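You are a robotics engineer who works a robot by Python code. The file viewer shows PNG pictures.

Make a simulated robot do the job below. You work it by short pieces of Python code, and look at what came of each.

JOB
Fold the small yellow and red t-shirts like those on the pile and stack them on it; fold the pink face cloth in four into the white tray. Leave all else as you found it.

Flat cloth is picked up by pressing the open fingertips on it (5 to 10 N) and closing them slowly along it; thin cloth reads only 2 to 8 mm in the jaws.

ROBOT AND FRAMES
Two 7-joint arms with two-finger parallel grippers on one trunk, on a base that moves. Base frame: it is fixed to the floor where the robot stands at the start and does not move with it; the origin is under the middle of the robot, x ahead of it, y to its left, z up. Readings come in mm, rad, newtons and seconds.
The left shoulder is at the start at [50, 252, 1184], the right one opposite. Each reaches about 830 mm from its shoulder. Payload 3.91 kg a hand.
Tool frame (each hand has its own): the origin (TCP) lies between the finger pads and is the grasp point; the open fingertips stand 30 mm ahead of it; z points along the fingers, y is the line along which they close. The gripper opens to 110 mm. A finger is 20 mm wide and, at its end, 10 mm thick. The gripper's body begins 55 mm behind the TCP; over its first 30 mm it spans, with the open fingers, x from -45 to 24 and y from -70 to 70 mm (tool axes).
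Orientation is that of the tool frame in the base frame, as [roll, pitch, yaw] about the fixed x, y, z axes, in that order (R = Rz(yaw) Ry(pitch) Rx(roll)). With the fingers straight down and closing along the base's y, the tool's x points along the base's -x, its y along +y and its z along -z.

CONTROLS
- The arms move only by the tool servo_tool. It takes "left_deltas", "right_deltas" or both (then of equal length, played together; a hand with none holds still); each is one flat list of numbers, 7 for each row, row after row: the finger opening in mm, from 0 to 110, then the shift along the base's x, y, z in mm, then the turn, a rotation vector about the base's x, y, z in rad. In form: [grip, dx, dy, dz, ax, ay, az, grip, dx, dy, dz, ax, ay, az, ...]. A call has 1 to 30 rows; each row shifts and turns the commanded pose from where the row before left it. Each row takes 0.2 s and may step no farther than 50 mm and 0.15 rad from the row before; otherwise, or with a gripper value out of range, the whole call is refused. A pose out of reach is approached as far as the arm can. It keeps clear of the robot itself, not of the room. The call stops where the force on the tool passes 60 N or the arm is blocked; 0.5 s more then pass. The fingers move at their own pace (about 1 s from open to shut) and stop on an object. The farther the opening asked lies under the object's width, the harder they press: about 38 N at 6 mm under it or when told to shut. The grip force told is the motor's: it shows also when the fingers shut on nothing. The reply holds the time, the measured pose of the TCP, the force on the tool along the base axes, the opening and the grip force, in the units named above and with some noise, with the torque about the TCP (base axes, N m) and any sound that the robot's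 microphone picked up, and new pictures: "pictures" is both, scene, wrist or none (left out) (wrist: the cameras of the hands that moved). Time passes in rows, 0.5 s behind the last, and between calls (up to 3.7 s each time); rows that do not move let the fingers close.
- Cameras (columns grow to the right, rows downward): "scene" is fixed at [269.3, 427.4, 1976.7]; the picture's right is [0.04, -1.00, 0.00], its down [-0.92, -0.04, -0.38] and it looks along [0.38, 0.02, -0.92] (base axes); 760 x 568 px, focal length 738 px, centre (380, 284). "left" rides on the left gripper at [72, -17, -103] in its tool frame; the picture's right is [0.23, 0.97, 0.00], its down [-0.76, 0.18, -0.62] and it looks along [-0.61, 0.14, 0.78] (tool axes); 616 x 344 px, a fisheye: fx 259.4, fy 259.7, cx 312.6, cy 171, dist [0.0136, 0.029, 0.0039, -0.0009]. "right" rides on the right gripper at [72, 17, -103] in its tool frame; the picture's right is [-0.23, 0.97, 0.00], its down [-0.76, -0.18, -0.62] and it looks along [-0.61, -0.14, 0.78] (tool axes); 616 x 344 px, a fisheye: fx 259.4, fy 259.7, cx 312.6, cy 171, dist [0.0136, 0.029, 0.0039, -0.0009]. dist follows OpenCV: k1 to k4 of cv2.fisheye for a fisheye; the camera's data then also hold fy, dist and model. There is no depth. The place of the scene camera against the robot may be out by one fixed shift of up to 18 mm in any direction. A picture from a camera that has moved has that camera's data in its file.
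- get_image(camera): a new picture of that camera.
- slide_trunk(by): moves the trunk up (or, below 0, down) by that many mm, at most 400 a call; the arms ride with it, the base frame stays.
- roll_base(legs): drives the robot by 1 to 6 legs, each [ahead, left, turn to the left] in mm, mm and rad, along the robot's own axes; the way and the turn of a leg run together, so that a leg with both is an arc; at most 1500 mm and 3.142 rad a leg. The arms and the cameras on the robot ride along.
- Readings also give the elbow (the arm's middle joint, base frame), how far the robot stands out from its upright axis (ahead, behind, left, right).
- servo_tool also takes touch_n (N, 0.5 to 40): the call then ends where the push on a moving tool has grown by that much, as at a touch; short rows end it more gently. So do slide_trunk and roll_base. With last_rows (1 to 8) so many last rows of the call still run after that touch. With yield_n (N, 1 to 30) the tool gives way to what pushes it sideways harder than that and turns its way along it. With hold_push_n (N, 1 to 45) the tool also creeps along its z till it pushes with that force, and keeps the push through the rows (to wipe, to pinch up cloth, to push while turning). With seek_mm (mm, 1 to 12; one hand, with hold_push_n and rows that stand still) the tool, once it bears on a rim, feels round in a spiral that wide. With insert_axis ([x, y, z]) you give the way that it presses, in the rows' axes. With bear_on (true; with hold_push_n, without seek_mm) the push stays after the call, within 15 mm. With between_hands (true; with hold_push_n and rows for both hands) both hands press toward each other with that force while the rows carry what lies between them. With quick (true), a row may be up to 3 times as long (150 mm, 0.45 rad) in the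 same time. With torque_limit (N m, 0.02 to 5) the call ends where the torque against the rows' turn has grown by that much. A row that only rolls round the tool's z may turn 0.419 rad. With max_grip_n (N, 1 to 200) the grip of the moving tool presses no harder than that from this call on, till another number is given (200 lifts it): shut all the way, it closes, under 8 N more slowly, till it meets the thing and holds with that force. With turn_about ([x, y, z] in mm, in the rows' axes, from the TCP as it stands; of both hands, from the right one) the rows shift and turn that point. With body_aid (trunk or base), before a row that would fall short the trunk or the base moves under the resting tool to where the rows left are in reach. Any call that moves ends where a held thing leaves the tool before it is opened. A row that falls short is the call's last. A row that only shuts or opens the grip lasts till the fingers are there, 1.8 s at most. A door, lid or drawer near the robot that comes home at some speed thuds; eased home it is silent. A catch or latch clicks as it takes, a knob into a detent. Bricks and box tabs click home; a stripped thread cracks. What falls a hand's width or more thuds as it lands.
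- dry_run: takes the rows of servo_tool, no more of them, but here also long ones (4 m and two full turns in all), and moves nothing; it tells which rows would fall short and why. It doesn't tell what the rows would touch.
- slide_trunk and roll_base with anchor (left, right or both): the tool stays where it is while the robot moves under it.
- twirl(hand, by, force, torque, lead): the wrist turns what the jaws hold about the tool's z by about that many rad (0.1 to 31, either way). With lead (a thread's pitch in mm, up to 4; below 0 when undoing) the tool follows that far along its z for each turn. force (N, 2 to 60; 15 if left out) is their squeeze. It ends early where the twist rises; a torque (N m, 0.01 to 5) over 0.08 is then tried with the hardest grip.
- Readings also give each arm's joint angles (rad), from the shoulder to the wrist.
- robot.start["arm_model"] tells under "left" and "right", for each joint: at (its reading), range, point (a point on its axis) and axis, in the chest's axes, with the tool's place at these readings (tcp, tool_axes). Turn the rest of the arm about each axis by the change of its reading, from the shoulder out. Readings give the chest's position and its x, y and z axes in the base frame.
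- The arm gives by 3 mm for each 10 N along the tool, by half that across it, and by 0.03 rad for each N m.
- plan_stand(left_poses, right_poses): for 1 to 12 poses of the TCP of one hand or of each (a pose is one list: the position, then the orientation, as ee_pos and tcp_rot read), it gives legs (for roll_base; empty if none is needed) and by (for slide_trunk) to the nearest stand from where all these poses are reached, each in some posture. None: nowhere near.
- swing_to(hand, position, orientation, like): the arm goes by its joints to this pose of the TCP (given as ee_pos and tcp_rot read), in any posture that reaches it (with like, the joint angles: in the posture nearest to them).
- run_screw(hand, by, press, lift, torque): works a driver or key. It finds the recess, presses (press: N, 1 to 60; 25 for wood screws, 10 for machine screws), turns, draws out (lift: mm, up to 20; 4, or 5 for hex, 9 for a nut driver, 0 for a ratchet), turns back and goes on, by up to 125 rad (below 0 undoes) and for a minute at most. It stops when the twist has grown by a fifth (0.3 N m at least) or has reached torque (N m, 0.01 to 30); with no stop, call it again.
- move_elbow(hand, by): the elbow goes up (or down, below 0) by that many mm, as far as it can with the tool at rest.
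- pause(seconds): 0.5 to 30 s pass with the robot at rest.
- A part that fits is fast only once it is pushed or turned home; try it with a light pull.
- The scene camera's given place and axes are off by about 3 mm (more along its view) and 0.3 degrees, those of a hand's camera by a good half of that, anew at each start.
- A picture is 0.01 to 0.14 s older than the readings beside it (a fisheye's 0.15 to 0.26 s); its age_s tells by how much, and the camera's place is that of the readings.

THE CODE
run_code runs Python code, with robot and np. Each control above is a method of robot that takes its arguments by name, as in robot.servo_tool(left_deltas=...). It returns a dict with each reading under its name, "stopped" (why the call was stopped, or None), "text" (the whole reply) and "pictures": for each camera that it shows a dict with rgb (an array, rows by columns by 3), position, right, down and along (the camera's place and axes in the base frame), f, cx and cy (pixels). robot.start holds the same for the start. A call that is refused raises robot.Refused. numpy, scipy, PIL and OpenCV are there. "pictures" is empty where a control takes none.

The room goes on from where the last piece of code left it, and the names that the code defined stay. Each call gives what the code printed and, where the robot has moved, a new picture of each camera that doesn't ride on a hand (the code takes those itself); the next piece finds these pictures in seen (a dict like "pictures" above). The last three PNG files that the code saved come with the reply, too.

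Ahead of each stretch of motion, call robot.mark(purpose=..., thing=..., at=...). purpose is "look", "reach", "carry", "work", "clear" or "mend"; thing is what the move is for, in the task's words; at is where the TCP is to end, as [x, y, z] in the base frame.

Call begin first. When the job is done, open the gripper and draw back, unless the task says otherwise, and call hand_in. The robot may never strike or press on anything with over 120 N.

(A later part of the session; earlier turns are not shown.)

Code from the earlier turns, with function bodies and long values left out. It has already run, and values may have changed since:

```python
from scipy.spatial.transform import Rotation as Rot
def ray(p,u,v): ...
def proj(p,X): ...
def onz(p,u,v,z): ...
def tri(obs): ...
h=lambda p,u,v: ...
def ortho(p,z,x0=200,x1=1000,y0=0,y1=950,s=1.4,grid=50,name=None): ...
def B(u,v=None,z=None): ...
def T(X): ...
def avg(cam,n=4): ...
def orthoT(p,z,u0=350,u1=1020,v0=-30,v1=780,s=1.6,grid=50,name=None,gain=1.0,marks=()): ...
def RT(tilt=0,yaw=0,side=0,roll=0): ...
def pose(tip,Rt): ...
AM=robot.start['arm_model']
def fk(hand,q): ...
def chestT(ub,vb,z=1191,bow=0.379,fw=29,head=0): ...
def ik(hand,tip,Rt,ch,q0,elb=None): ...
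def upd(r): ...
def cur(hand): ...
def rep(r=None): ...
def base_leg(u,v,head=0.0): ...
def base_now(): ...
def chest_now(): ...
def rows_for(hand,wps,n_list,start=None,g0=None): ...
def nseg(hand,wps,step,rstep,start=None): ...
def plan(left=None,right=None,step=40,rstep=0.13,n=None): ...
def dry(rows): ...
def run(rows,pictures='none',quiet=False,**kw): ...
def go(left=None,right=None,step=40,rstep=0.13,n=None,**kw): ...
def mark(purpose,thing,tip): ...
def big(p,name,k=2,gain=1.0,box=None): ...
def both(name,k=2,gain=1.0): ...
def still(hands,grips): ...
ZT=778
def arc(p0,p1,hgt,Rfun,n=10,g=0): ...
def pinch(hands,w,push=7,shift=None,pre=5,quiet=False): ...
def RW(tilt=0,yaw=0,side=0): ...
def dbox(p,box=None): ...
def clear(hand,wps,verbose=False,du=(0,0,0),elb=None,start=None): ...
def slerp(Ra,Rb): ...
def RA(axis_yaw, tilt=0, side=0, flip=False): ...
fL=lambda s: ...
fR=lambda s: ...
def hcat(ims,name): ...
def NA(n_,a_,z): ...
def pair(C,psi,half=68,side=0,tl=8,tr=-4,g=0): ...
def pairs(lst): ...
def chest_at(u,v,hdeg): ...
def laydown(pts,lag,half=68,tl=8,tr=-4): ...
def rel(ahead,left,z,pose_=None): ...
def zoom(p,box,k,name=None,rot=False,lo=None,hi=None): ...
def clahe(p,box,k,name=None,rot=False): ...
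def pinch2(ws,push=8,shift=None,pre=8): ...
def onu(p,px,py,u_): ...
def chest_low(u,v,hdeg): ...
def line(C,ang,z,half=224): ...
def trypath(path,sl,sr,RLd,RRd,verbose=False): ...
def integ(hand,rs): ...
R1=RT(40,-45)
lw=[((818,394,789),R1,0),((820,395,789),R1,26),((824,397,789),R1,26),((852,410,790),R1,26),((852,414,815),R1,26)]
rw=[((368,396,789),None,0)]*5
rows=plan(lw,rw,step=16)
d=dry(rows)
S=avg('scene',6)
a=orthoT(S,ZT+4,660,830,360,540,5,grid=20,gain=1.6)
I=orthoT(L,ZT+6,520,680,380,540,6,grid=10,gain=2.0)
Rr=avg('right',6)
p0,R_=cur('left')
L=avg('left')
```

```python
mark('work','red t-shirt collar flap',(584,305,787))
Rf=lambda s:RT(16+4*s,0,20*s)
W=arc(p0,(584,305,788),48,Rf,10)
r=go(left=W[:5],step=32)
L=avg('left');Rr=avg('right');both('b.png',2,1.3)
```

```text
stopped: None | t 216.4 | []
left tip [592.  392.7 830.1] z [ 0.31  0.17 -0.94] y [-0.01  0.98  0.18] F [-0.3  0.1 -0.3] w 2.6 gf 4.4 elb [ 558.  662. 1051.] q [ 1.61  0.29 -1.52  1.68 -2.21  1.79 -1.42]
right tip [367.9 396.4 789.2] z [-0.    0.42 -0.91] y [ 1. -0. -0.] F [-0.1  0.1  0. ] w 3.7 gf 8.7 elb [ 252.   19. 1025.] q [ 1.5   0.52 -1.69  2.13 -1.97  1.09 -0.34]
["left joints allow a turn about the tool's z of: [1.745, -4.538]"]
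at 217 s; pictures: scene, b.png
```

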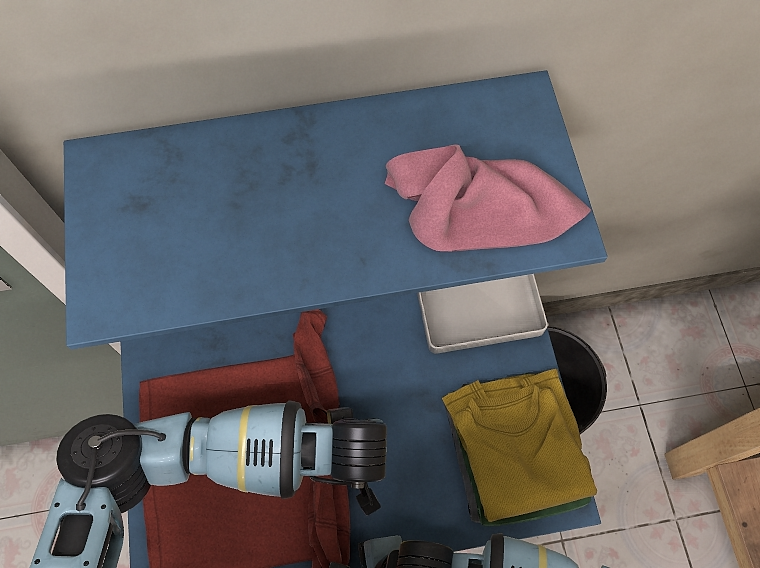

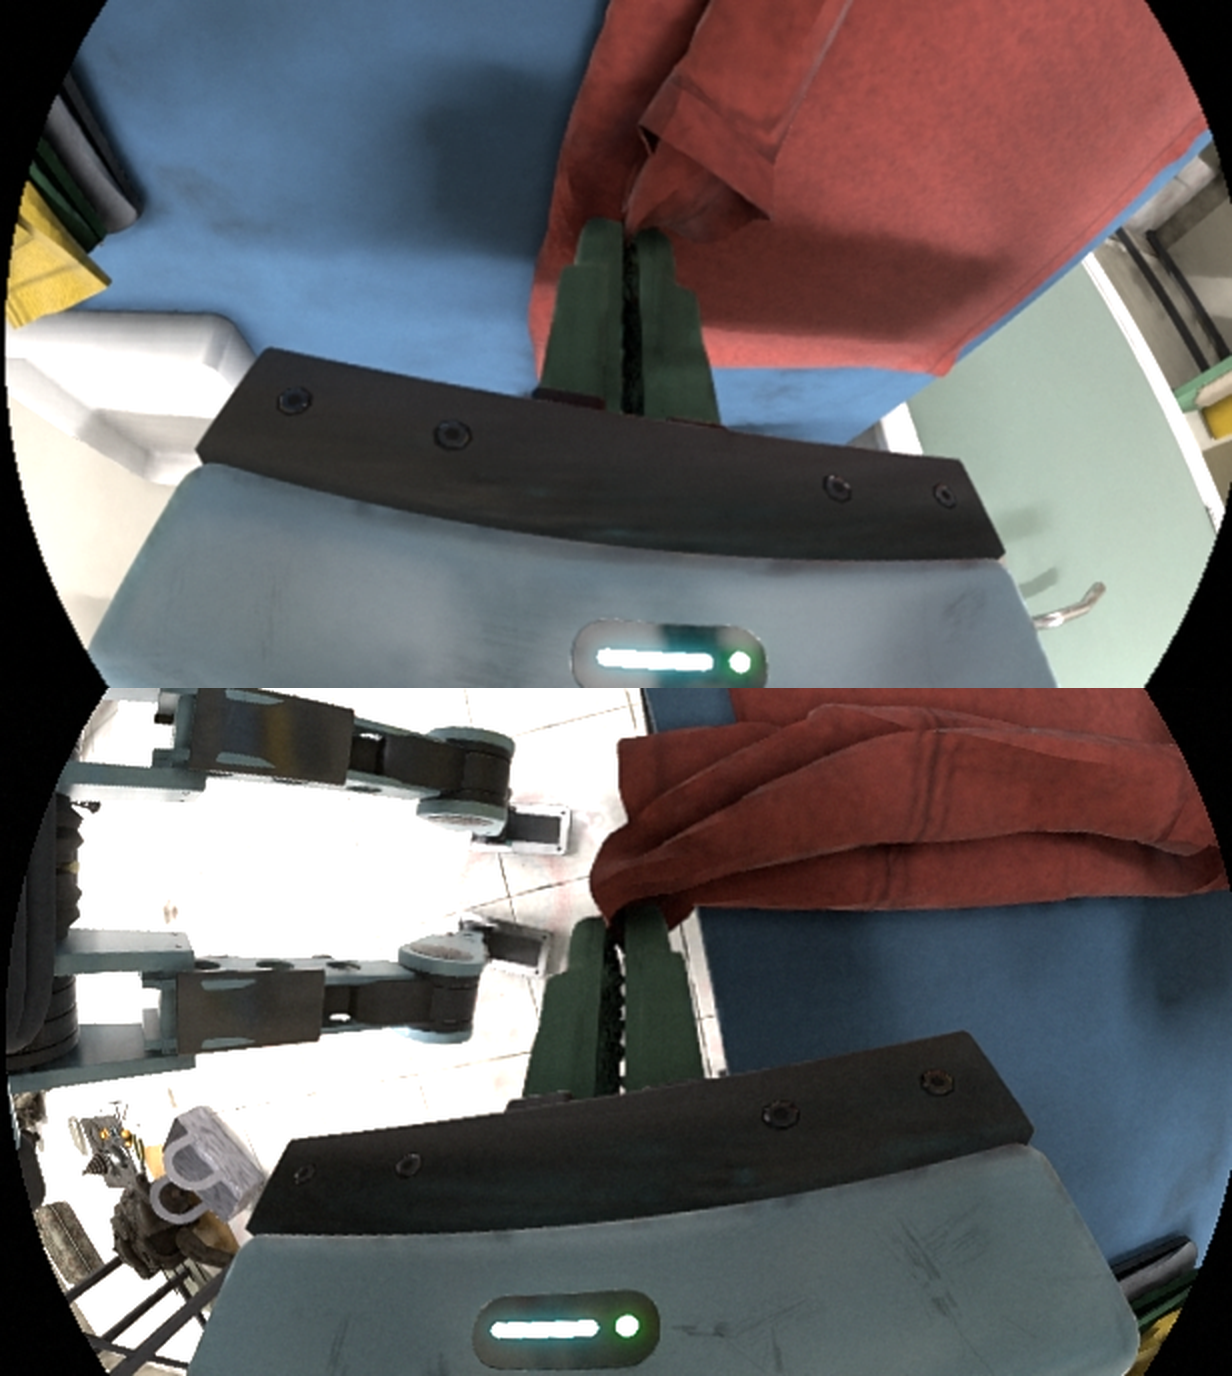

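```python
W2=[((590,365,832),RT(19,0,14),0),((587,338,822),RT(20,0,19),0),((585,316,805),RT(21,0,23),0),((584,302,790),RT(22,0,26),0)]
rows=plan(W2,None,step=34); d=dry(rows)
if 'every row' in d['text']:
    r=run(rows)
    L=avg('left');Rr=avg('right');both('b.png',2,1.3)
    S=avg('scene',6);orthoT(S,ZT+4,380,830,200,740,2.2,name='o.png',gain=1.4)
```

```text
dry(4 rows): every row is in reach
stopped: None | t 217.7 | []
left tip [584.3 301.  790.3] z [ 0.37  0.41 -0.83] y [0.   0.9  0.44] F [-0.1  0.3 -0.1] w 2.6 gf 4.7 elb [ 488.  509. 1056.] q [ 1.64 -0.21 -1.72  0.96 -2.18  1.78 -1.6 ]
right tip [367.8 396.  789.2] z [-0.    0.42 -0.91] y [ 1. -0. -0.] F [-0.2  0.7 -0.1] w 3.7 gf 8.6 elb [ 252.   19. 1025.] q [ 1.51  0.52 -1.69  2.13 -1.97  1.09 -0.34]
["left joints allow a turn about the tool's z of: [1.396, -4.887]"]
at 218 s; pictures: scene, b.png, o.png
```

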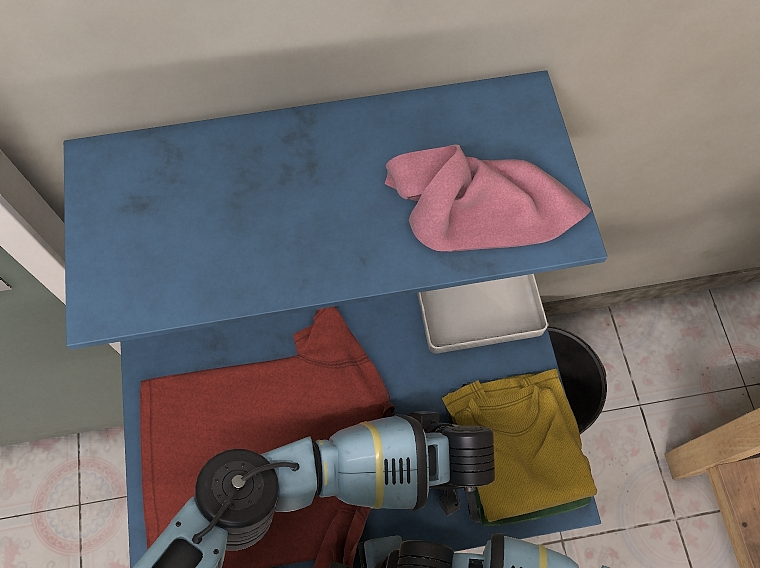

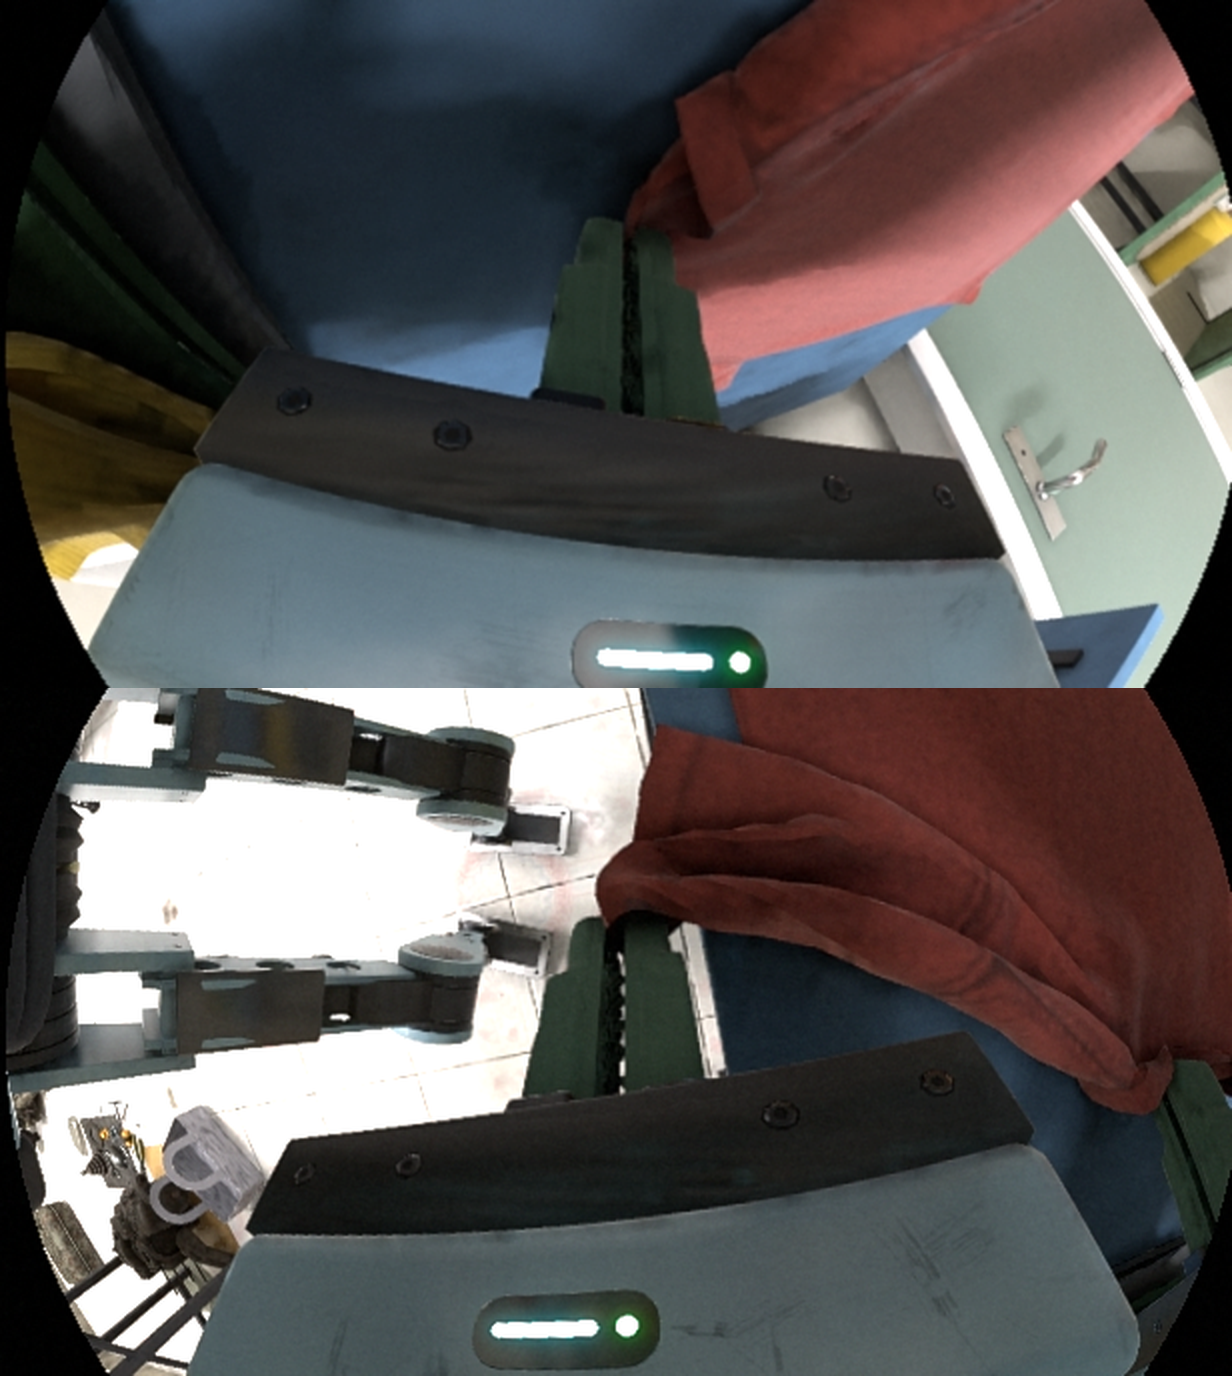

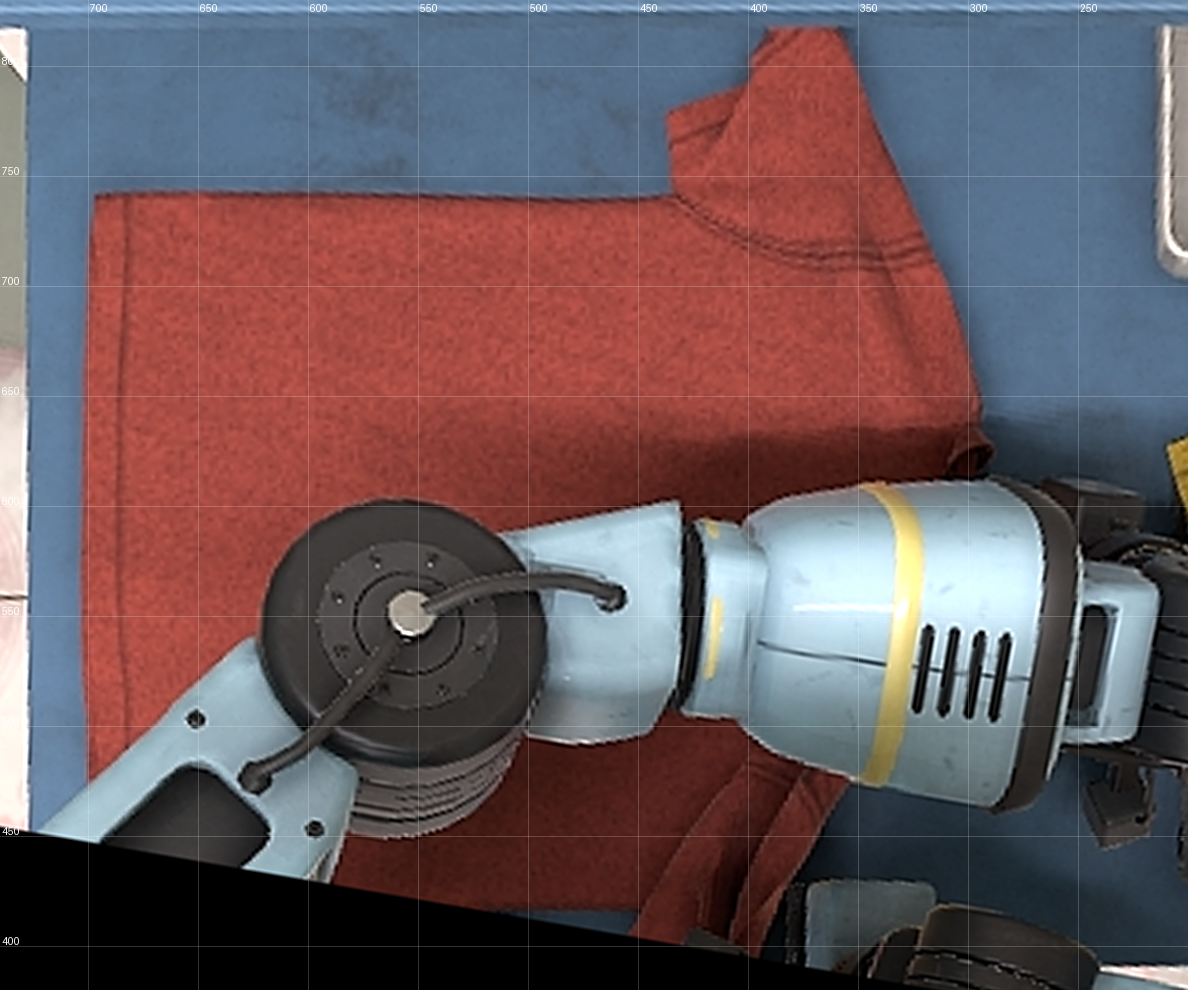

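```python
Rr=avg('right',8)
orthoT(Rr,ZT+6,320,640,260,520,4,grid=20,gain=1.7,name='o3.png')
orthoT(S,ZT+6,380,520,330,520,6,grid=10,gain=2,name='o.png')
big(Rr,'b.png',5,1.6,(270,0,500,150))
```

```text
at 218 s; pictures: o3.png, o.png, b.png
```

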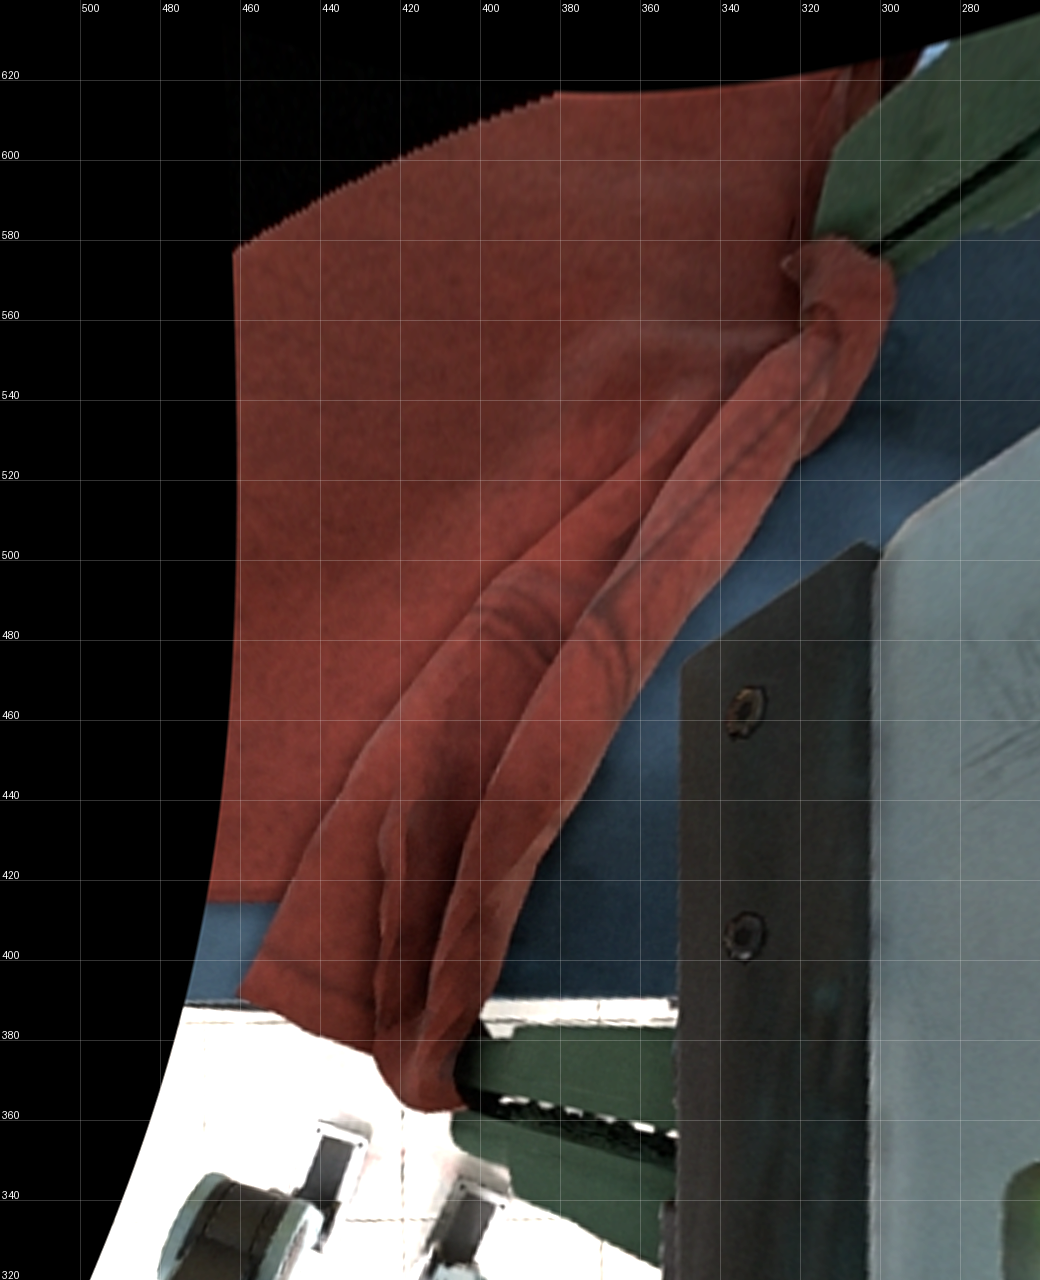

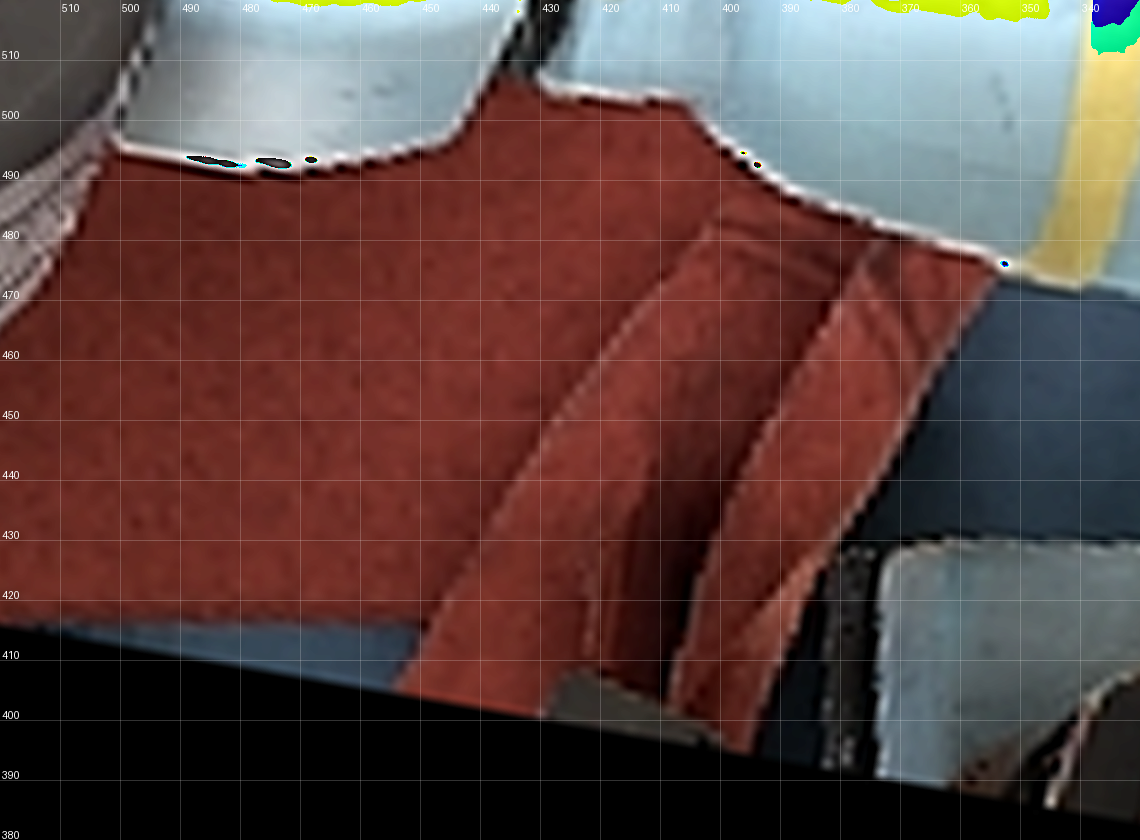

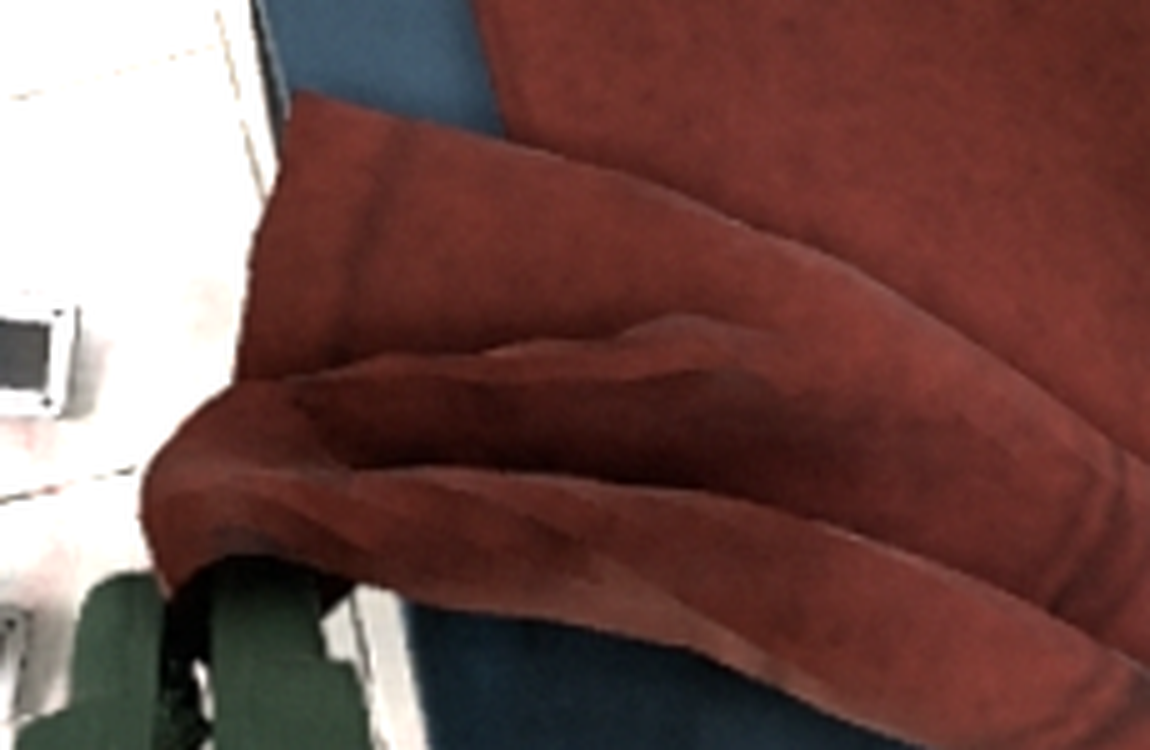

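```python
mark('work','red t-shirt near sleeve',(342,362,788))
rw=[((354,378,796),RT(-30,-92),0),((342,362,788),RT(-35,-95),0)]
lw=[((583,299,790),None,0),((581,297,789),None,0)]
rows=plan(lw,rw,step=14); d=dry(rows)
if 'every row' in d['text']:
    r=run(rows)
    L=avg('left');Rr=avg('right');both('b.png',2,1.4)
    orthoT(Rr,ZT+6,320,640,260,520,4,grid=20,gain=1.7,name='o3.png')
```

```text
dry(4 rows): every row is in reach
stopped: None | t 219.3 | []
left tip [581.3 298.6 788.6] z [ 0.37  0.4  -0.83] y [0.   0.9  0.44] F [0.1 0.1 0. ] w 2.6 gf 4.6 elb [ 485.  507. 1055.] q [ 1.64 -0.22 -1.72  0.95 -2.18  1.77 -1.6 ]
right tip [341.9 361.9 788.6] z [ 0.06  0.57 -0.82] y [ 1.   -0.09  0.01] F [-0.1  0.5 -0.5] w 3.7 gf 8.9 elb [ 177.  -27. 1024.] q [ 1.41  0.77 -1.67  2.22 -1.95  0.88 -0.46]
["left joints allow a turn about the tool's z of: [1.396, -4.887]", "right joints allow a turn about the tool's z of: [4.189, -3.491]"]
at 219 s; pictures: scene, b.png, o3.png
```

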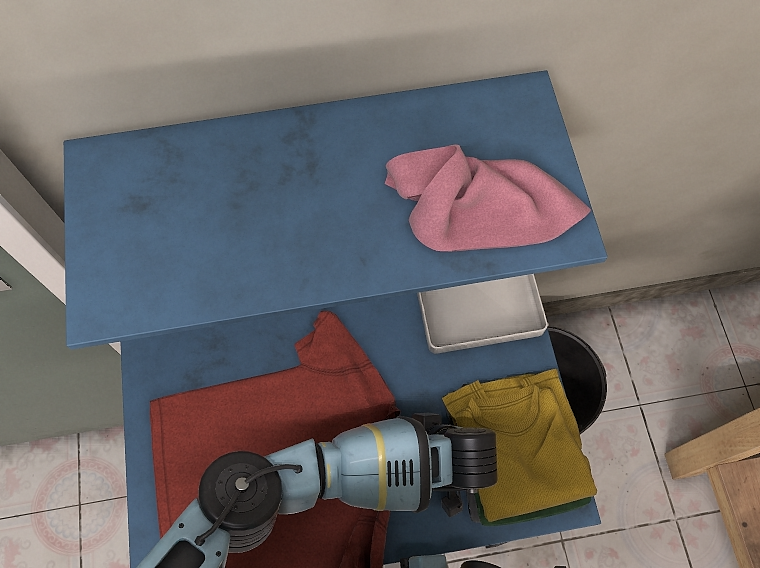

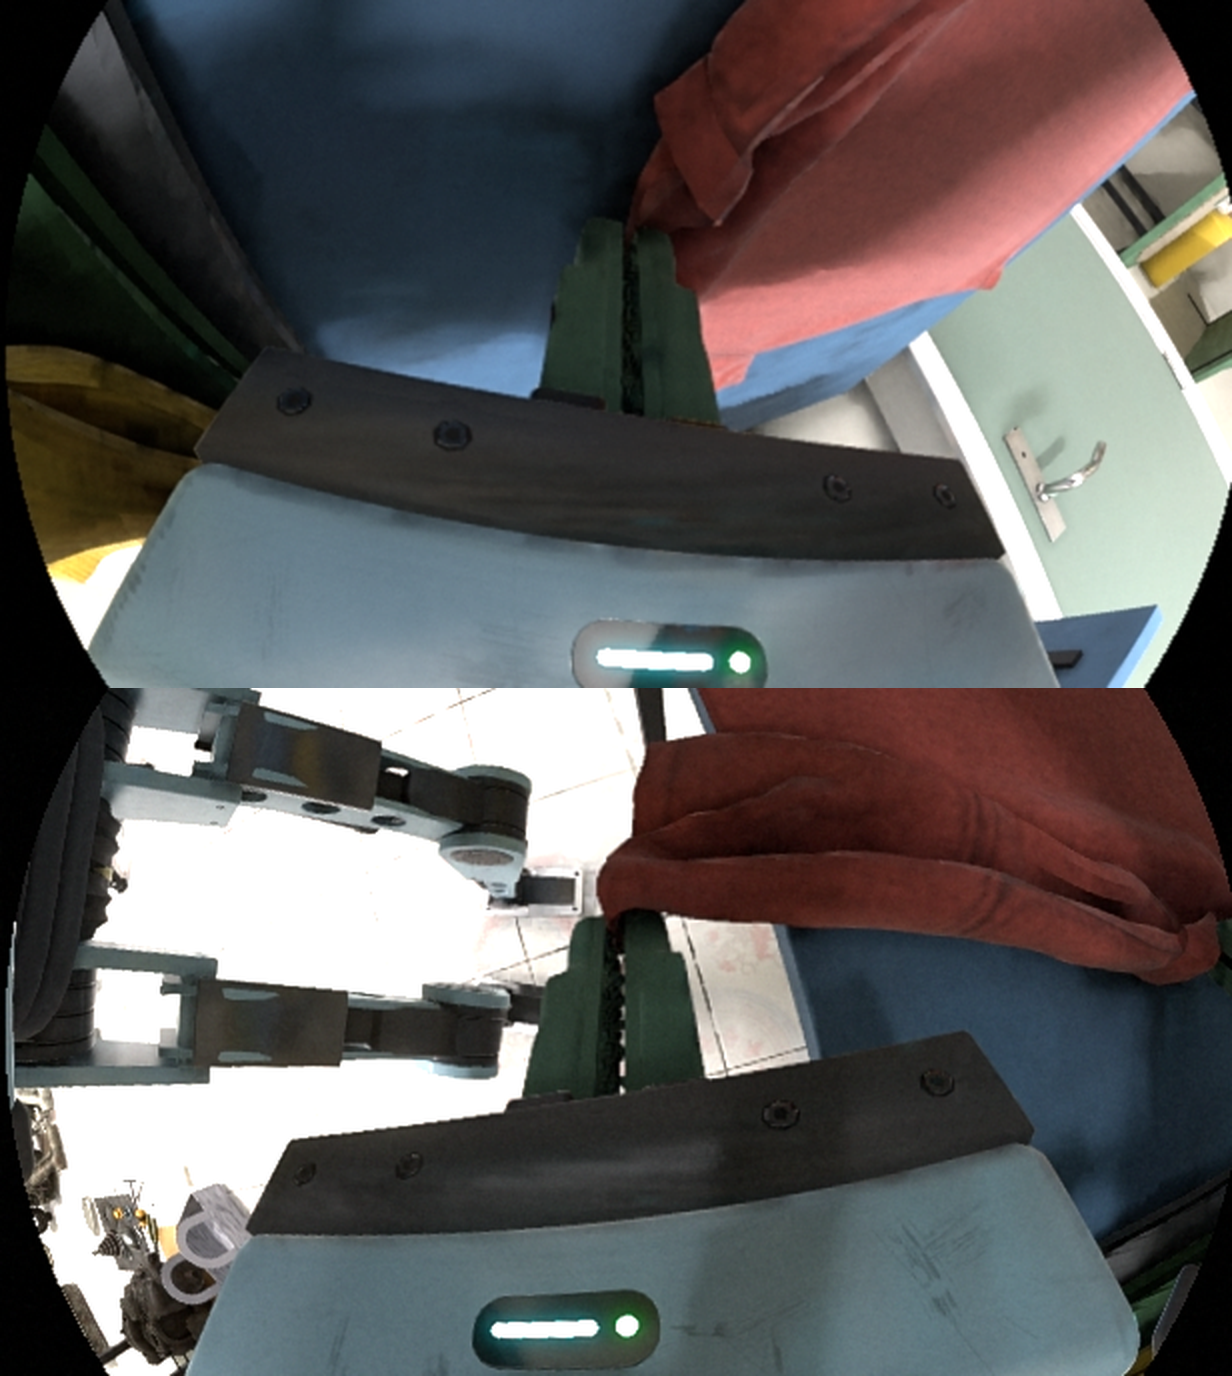

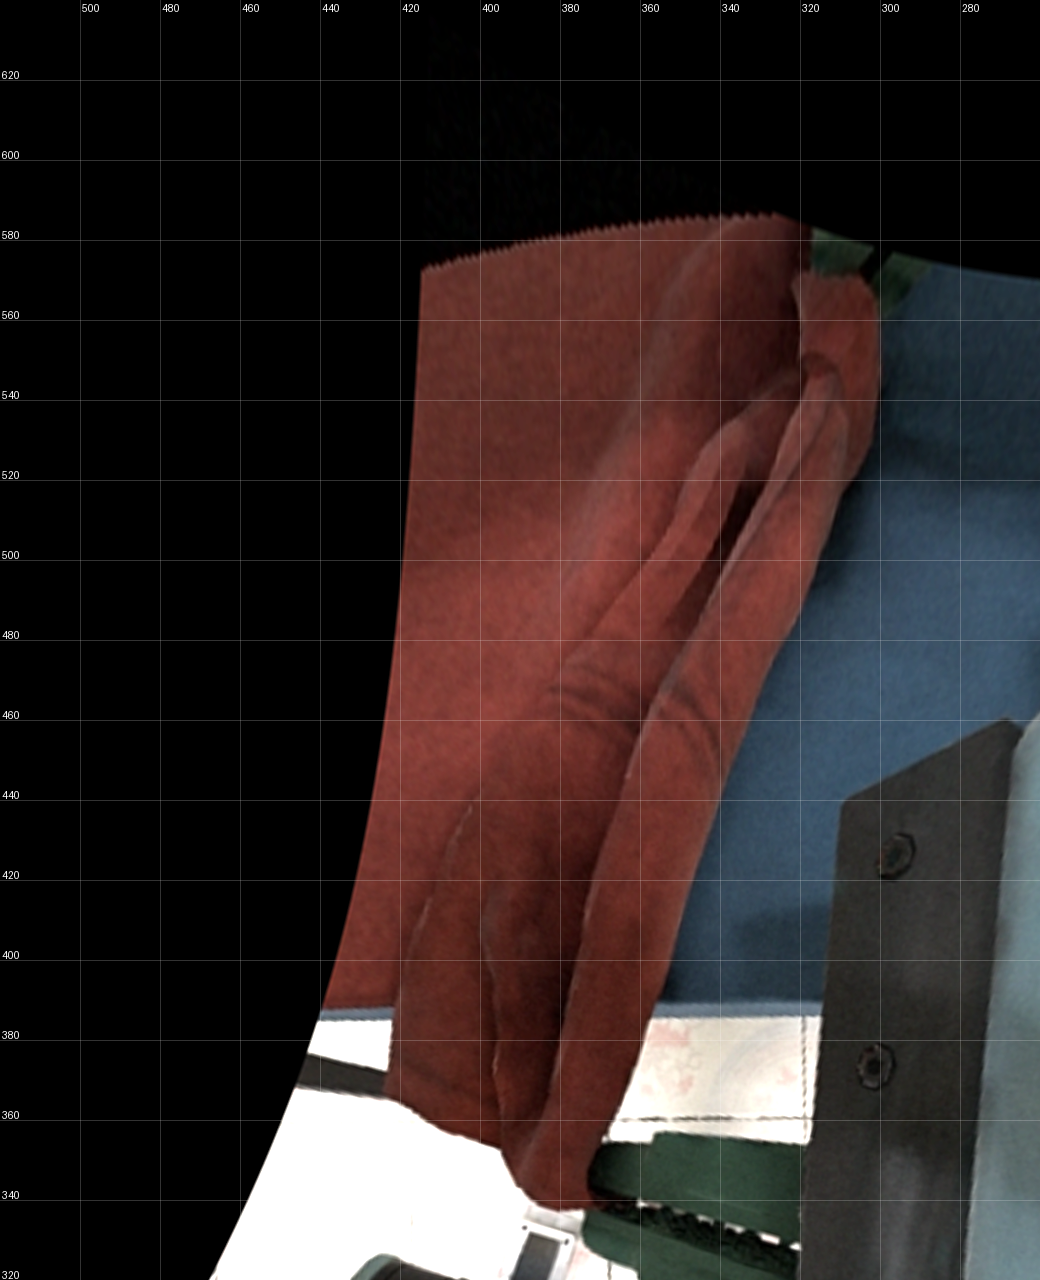

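```python
S=avg('scene',8);orthoT(S,ZT+4,370,830,200,740,2.4,name='o.png',gain=1.5)
big(Rr,'b.png',4,1.8,(280,0,616,170))
big(L,'b2.png',4,1.6,(270,0,600,200))
```

```text
at 219 s; pictures: o.png, b.png, b2.png
```

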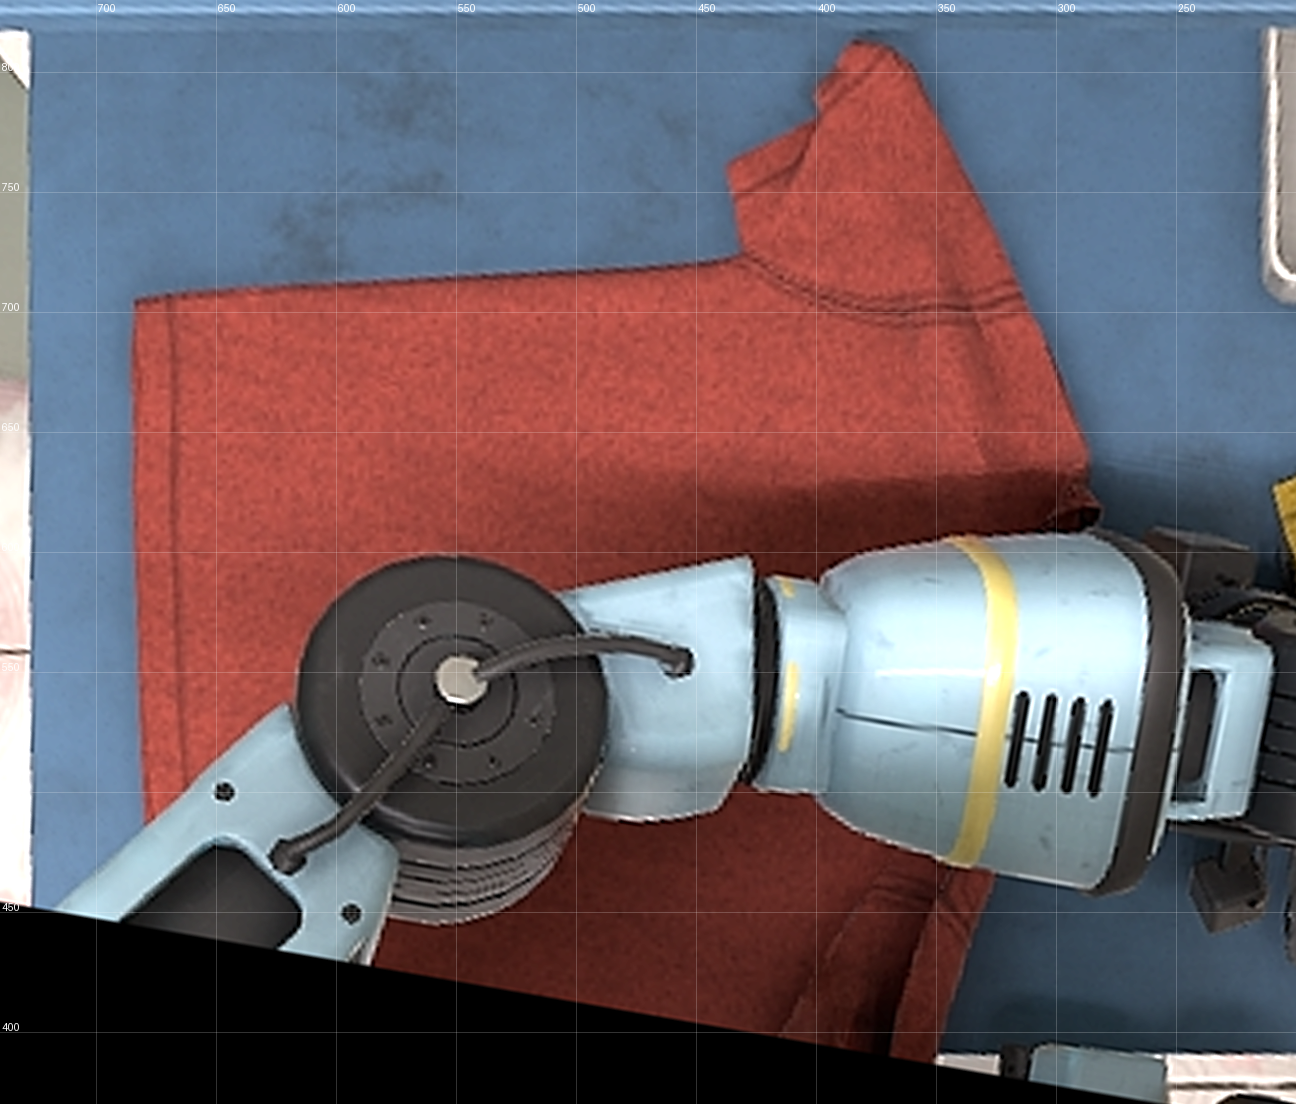

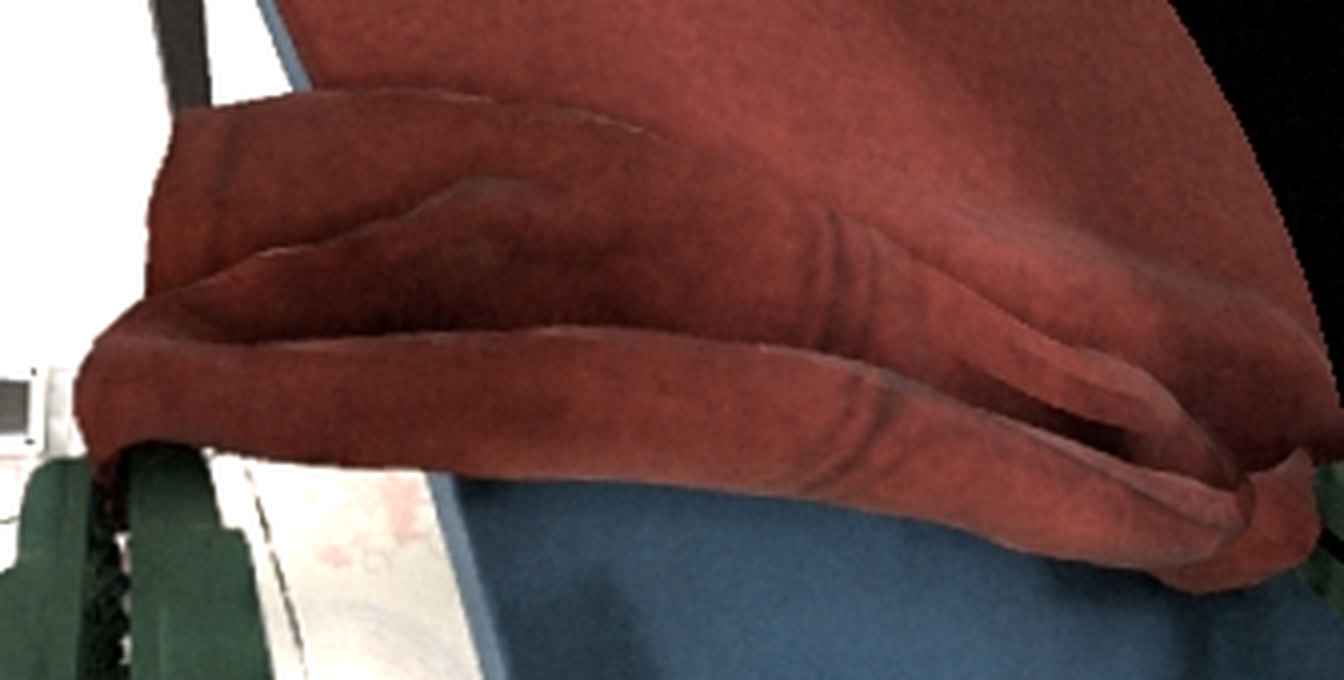

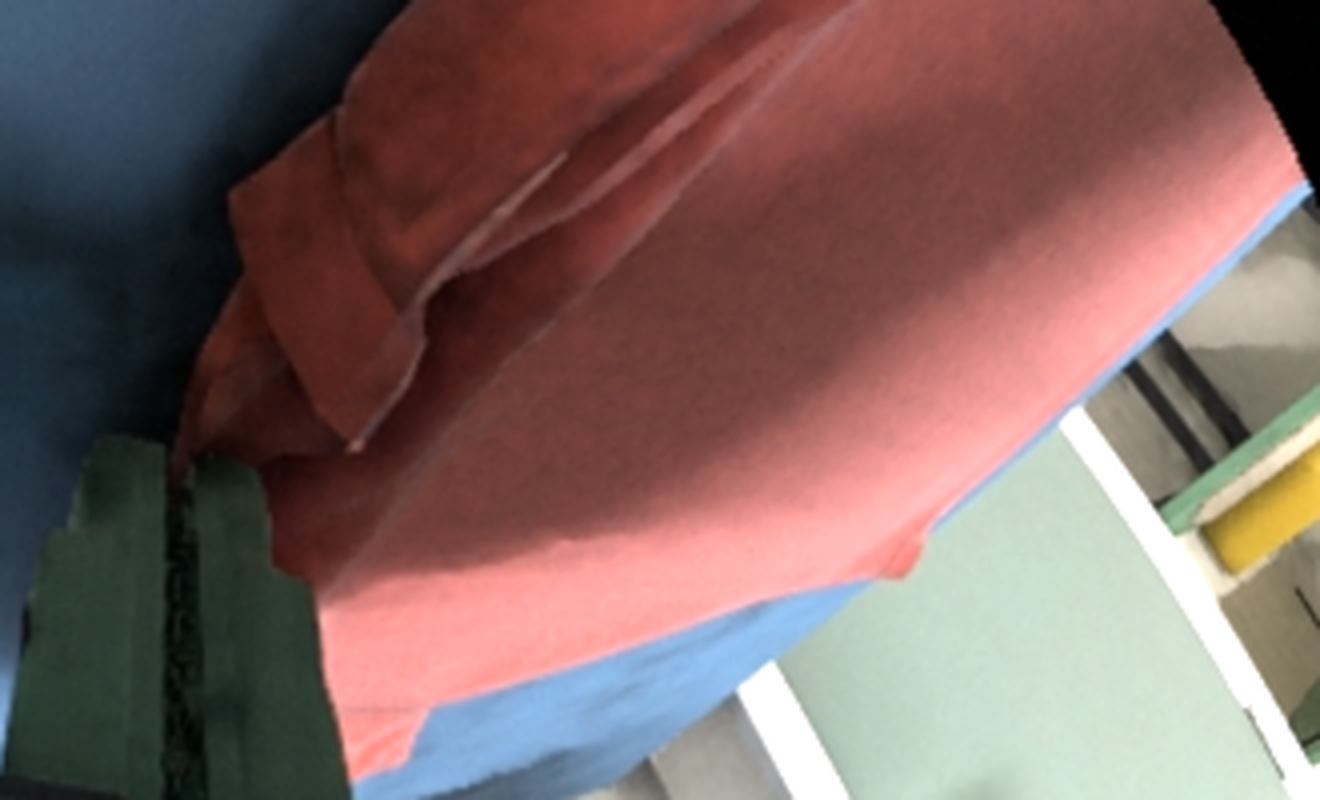

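```python
try:
    print('neck tip',T(np.array(tri([(L,(358.7,111.7)),(Rr,(606,112.5))])[0])))
except Exception as e: print(e)
pr,RR_=cur('right')
def lean(zdir,yaw):
    # tool with fingers along zdir, yaw as in RT
    R_=RT(0,yaw); z=np.array(zdir,float); z/=np.linalg.norm(z)
    ax=np.cross(R_[:,2],z); s=np.linalg.norm(ax)
    return R_ if s<1e-9 else Rot.from_rotvec(ax/s*np.arctan2(s,R_[:,2]@z)).as_matrix()@R_
zz=(0.2,0.45,-0.87)
rw=[((345,362,796),lean(zz,-140),0),((347,362,800),lean(zz,-185),0),((347,362,800),lean(zz,-230),0),((347,362,795),lean(zz,-260),0),
    ((500,362,830),lean((-0.1,0.3,-1),-255),0),((650,365,792),lean((-0.5,0.2,-0.85),-245),0)]
clear('right',rw,True); dry(plan(None,rw,rstep=0.14))
print(AM['right']['range'])
```

```text
not enough values to unpack (expected 3, got 2)
[345. 362. 796.] clr 341 err 0.0 [ 1.22  0.74 -1.49  2.35 -2.29  1.13  0.47] elb [159. -11. 985.] wr [301. 263. 987.]
[347. 362. 800.] clr 327 err 0.0 [ 1.07  0.71 -1.31  2.35 -2.28  1.23  1.17] elb [140.   3. 958.] wr [303. 263. 991.]
[347. 362. 800.] clr 339 err 0.0 [ 0.9   0.67 -1.13  2.35 -2.3   1.34  1.85] elb [117.  25. 927.] wr [303. 263. 991.]
[347. 362. 795.] clr 345 err 0.0 [ 0.77  0.62 -1.01  2.34 -2.33  1.42  2.29] elb [ 98.  47. 906.] wr [303. 263. 986.]
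[397. 362. 807.] clr 280 err 0.0 [ 0.95  0.47 -1.01  2.15 -2.19  1.57  2.26] elb [167.  66. 911.] wr [ 375.  274. 1007.]
[448. 362. 818.] clr 206 err 0.0 [ 1.1   0.32 -1.01  1.92 -2.09  1.69  2.2 ] elb [228.  90. 929.] wr [ 447.  286. 1024.]
[500. 362. 830.] clr 130 err 0.0 [ 1.25  0.17 -1.02  1.63 -2.03  1.77  2.1 ] elb [283. 120. 958.] wr [ 521.  299. 1040.]
[550. 363. 817.] clr 63 err 0.0 [ 1.38  0.   -1.03  1.18 -1.97  1.79  1.87] elb [328. 165. 991.] wr [ 601.  304. 1023.]
[599. 364. 805.] clr 33 err 3.4 [ 1.68 -0.38 -1.46  0.2  -1.53  1.66  1.37] elb [ 378.  280. 1082.] wr [ 675.  311. 1004.]
[650. 365. 792.] clr 32 err 64.4 [ 1.7  -0.38 -1.58  0.2  -1.43  1.58  1.33] elb [ 379.  280. 1083.] wr [ 676.  311. 1006.]
right shelf clearance 32.0 ik err 64.4 body over table 48.0
dry(32 rows): right hand would fall short: row 13, 14, 15, 16 (row 13: the arm would meet the other arm; short by 54.0 mm and 0.122 rad; no clear posture reaches the last pose from here; it does with the base 100.0 mm ahead and 0.0 to the left and the trunk moved by -300.0; with body_aid the robot looks for a place from which the rows are in reach)
[[-1.15192, 2.96706], [-0.40143, 2.56563], [-2.56563, 2.56563], [0.03491, 2.51327], [-2.86234, 2.86234], [-2.00713, 2.00713], [-3.00197, 3.00197]]
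at 219 s; pictures: scene
```

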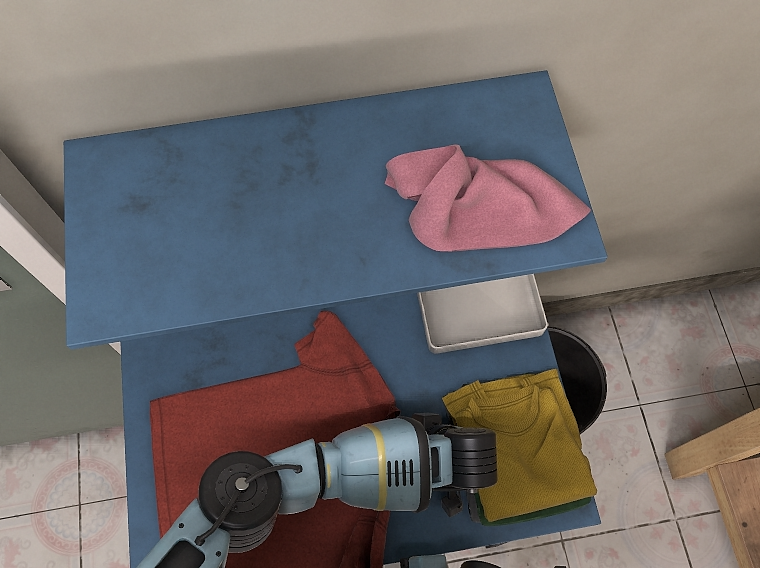

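```python
mark('mend','red t-shirt near sleeve',(348,364,795))
zz=(0.25,0.42,-0.87)
rw=[((346,363,797),lean(zz,-140),0),((349,364,802),lean(zz,-185),0),((349,364,802),lean(zz,-230),0),((348,364,795),lean(zz,-265),0)]
rows=plan(None,rw,rstep=0.145); d=dry(rows)
if 'every row' in d['text']:
    r=run(rows)
    L=avg('left');Rr=avg('right');both('b.png',2,1.4)
    orthoT(Rr,ZT+6,320,640,260,520,4,grid=20,gain=1.7,name='o3.png')
```

```text
dry(23 rows): every row is in reach
stopped: None | t 224.4 | []
left tip [581.6 298.7 788.6] z [ 0.37  0.4  -0.83] y [0.   0.9  0.44] F [-0.  -0.1  0.2] w 2.6 gf 4.4 elb [ 485.  507. 1056.] q [ 1.63 -0.22 -1.72  0.95 -2.18  1.77 -1.6 ]
right tip [348.8 365.5 794.1] z [ 0.25  0.42 -0.87] y [-0.96 -0.02 -0.29] F [ 0.1  0.7 -0.3] w 3.7 gf 8.6 elb [ 92.  56. 899.] q [ 0.73  0.6  -1.01  2.36 -2.44  1.42  2.38]
["right joints allow a turn about the tool's z of: [1.396, -6.283]"]
at 224 s; pictures: scene, b.png, o3.png
```

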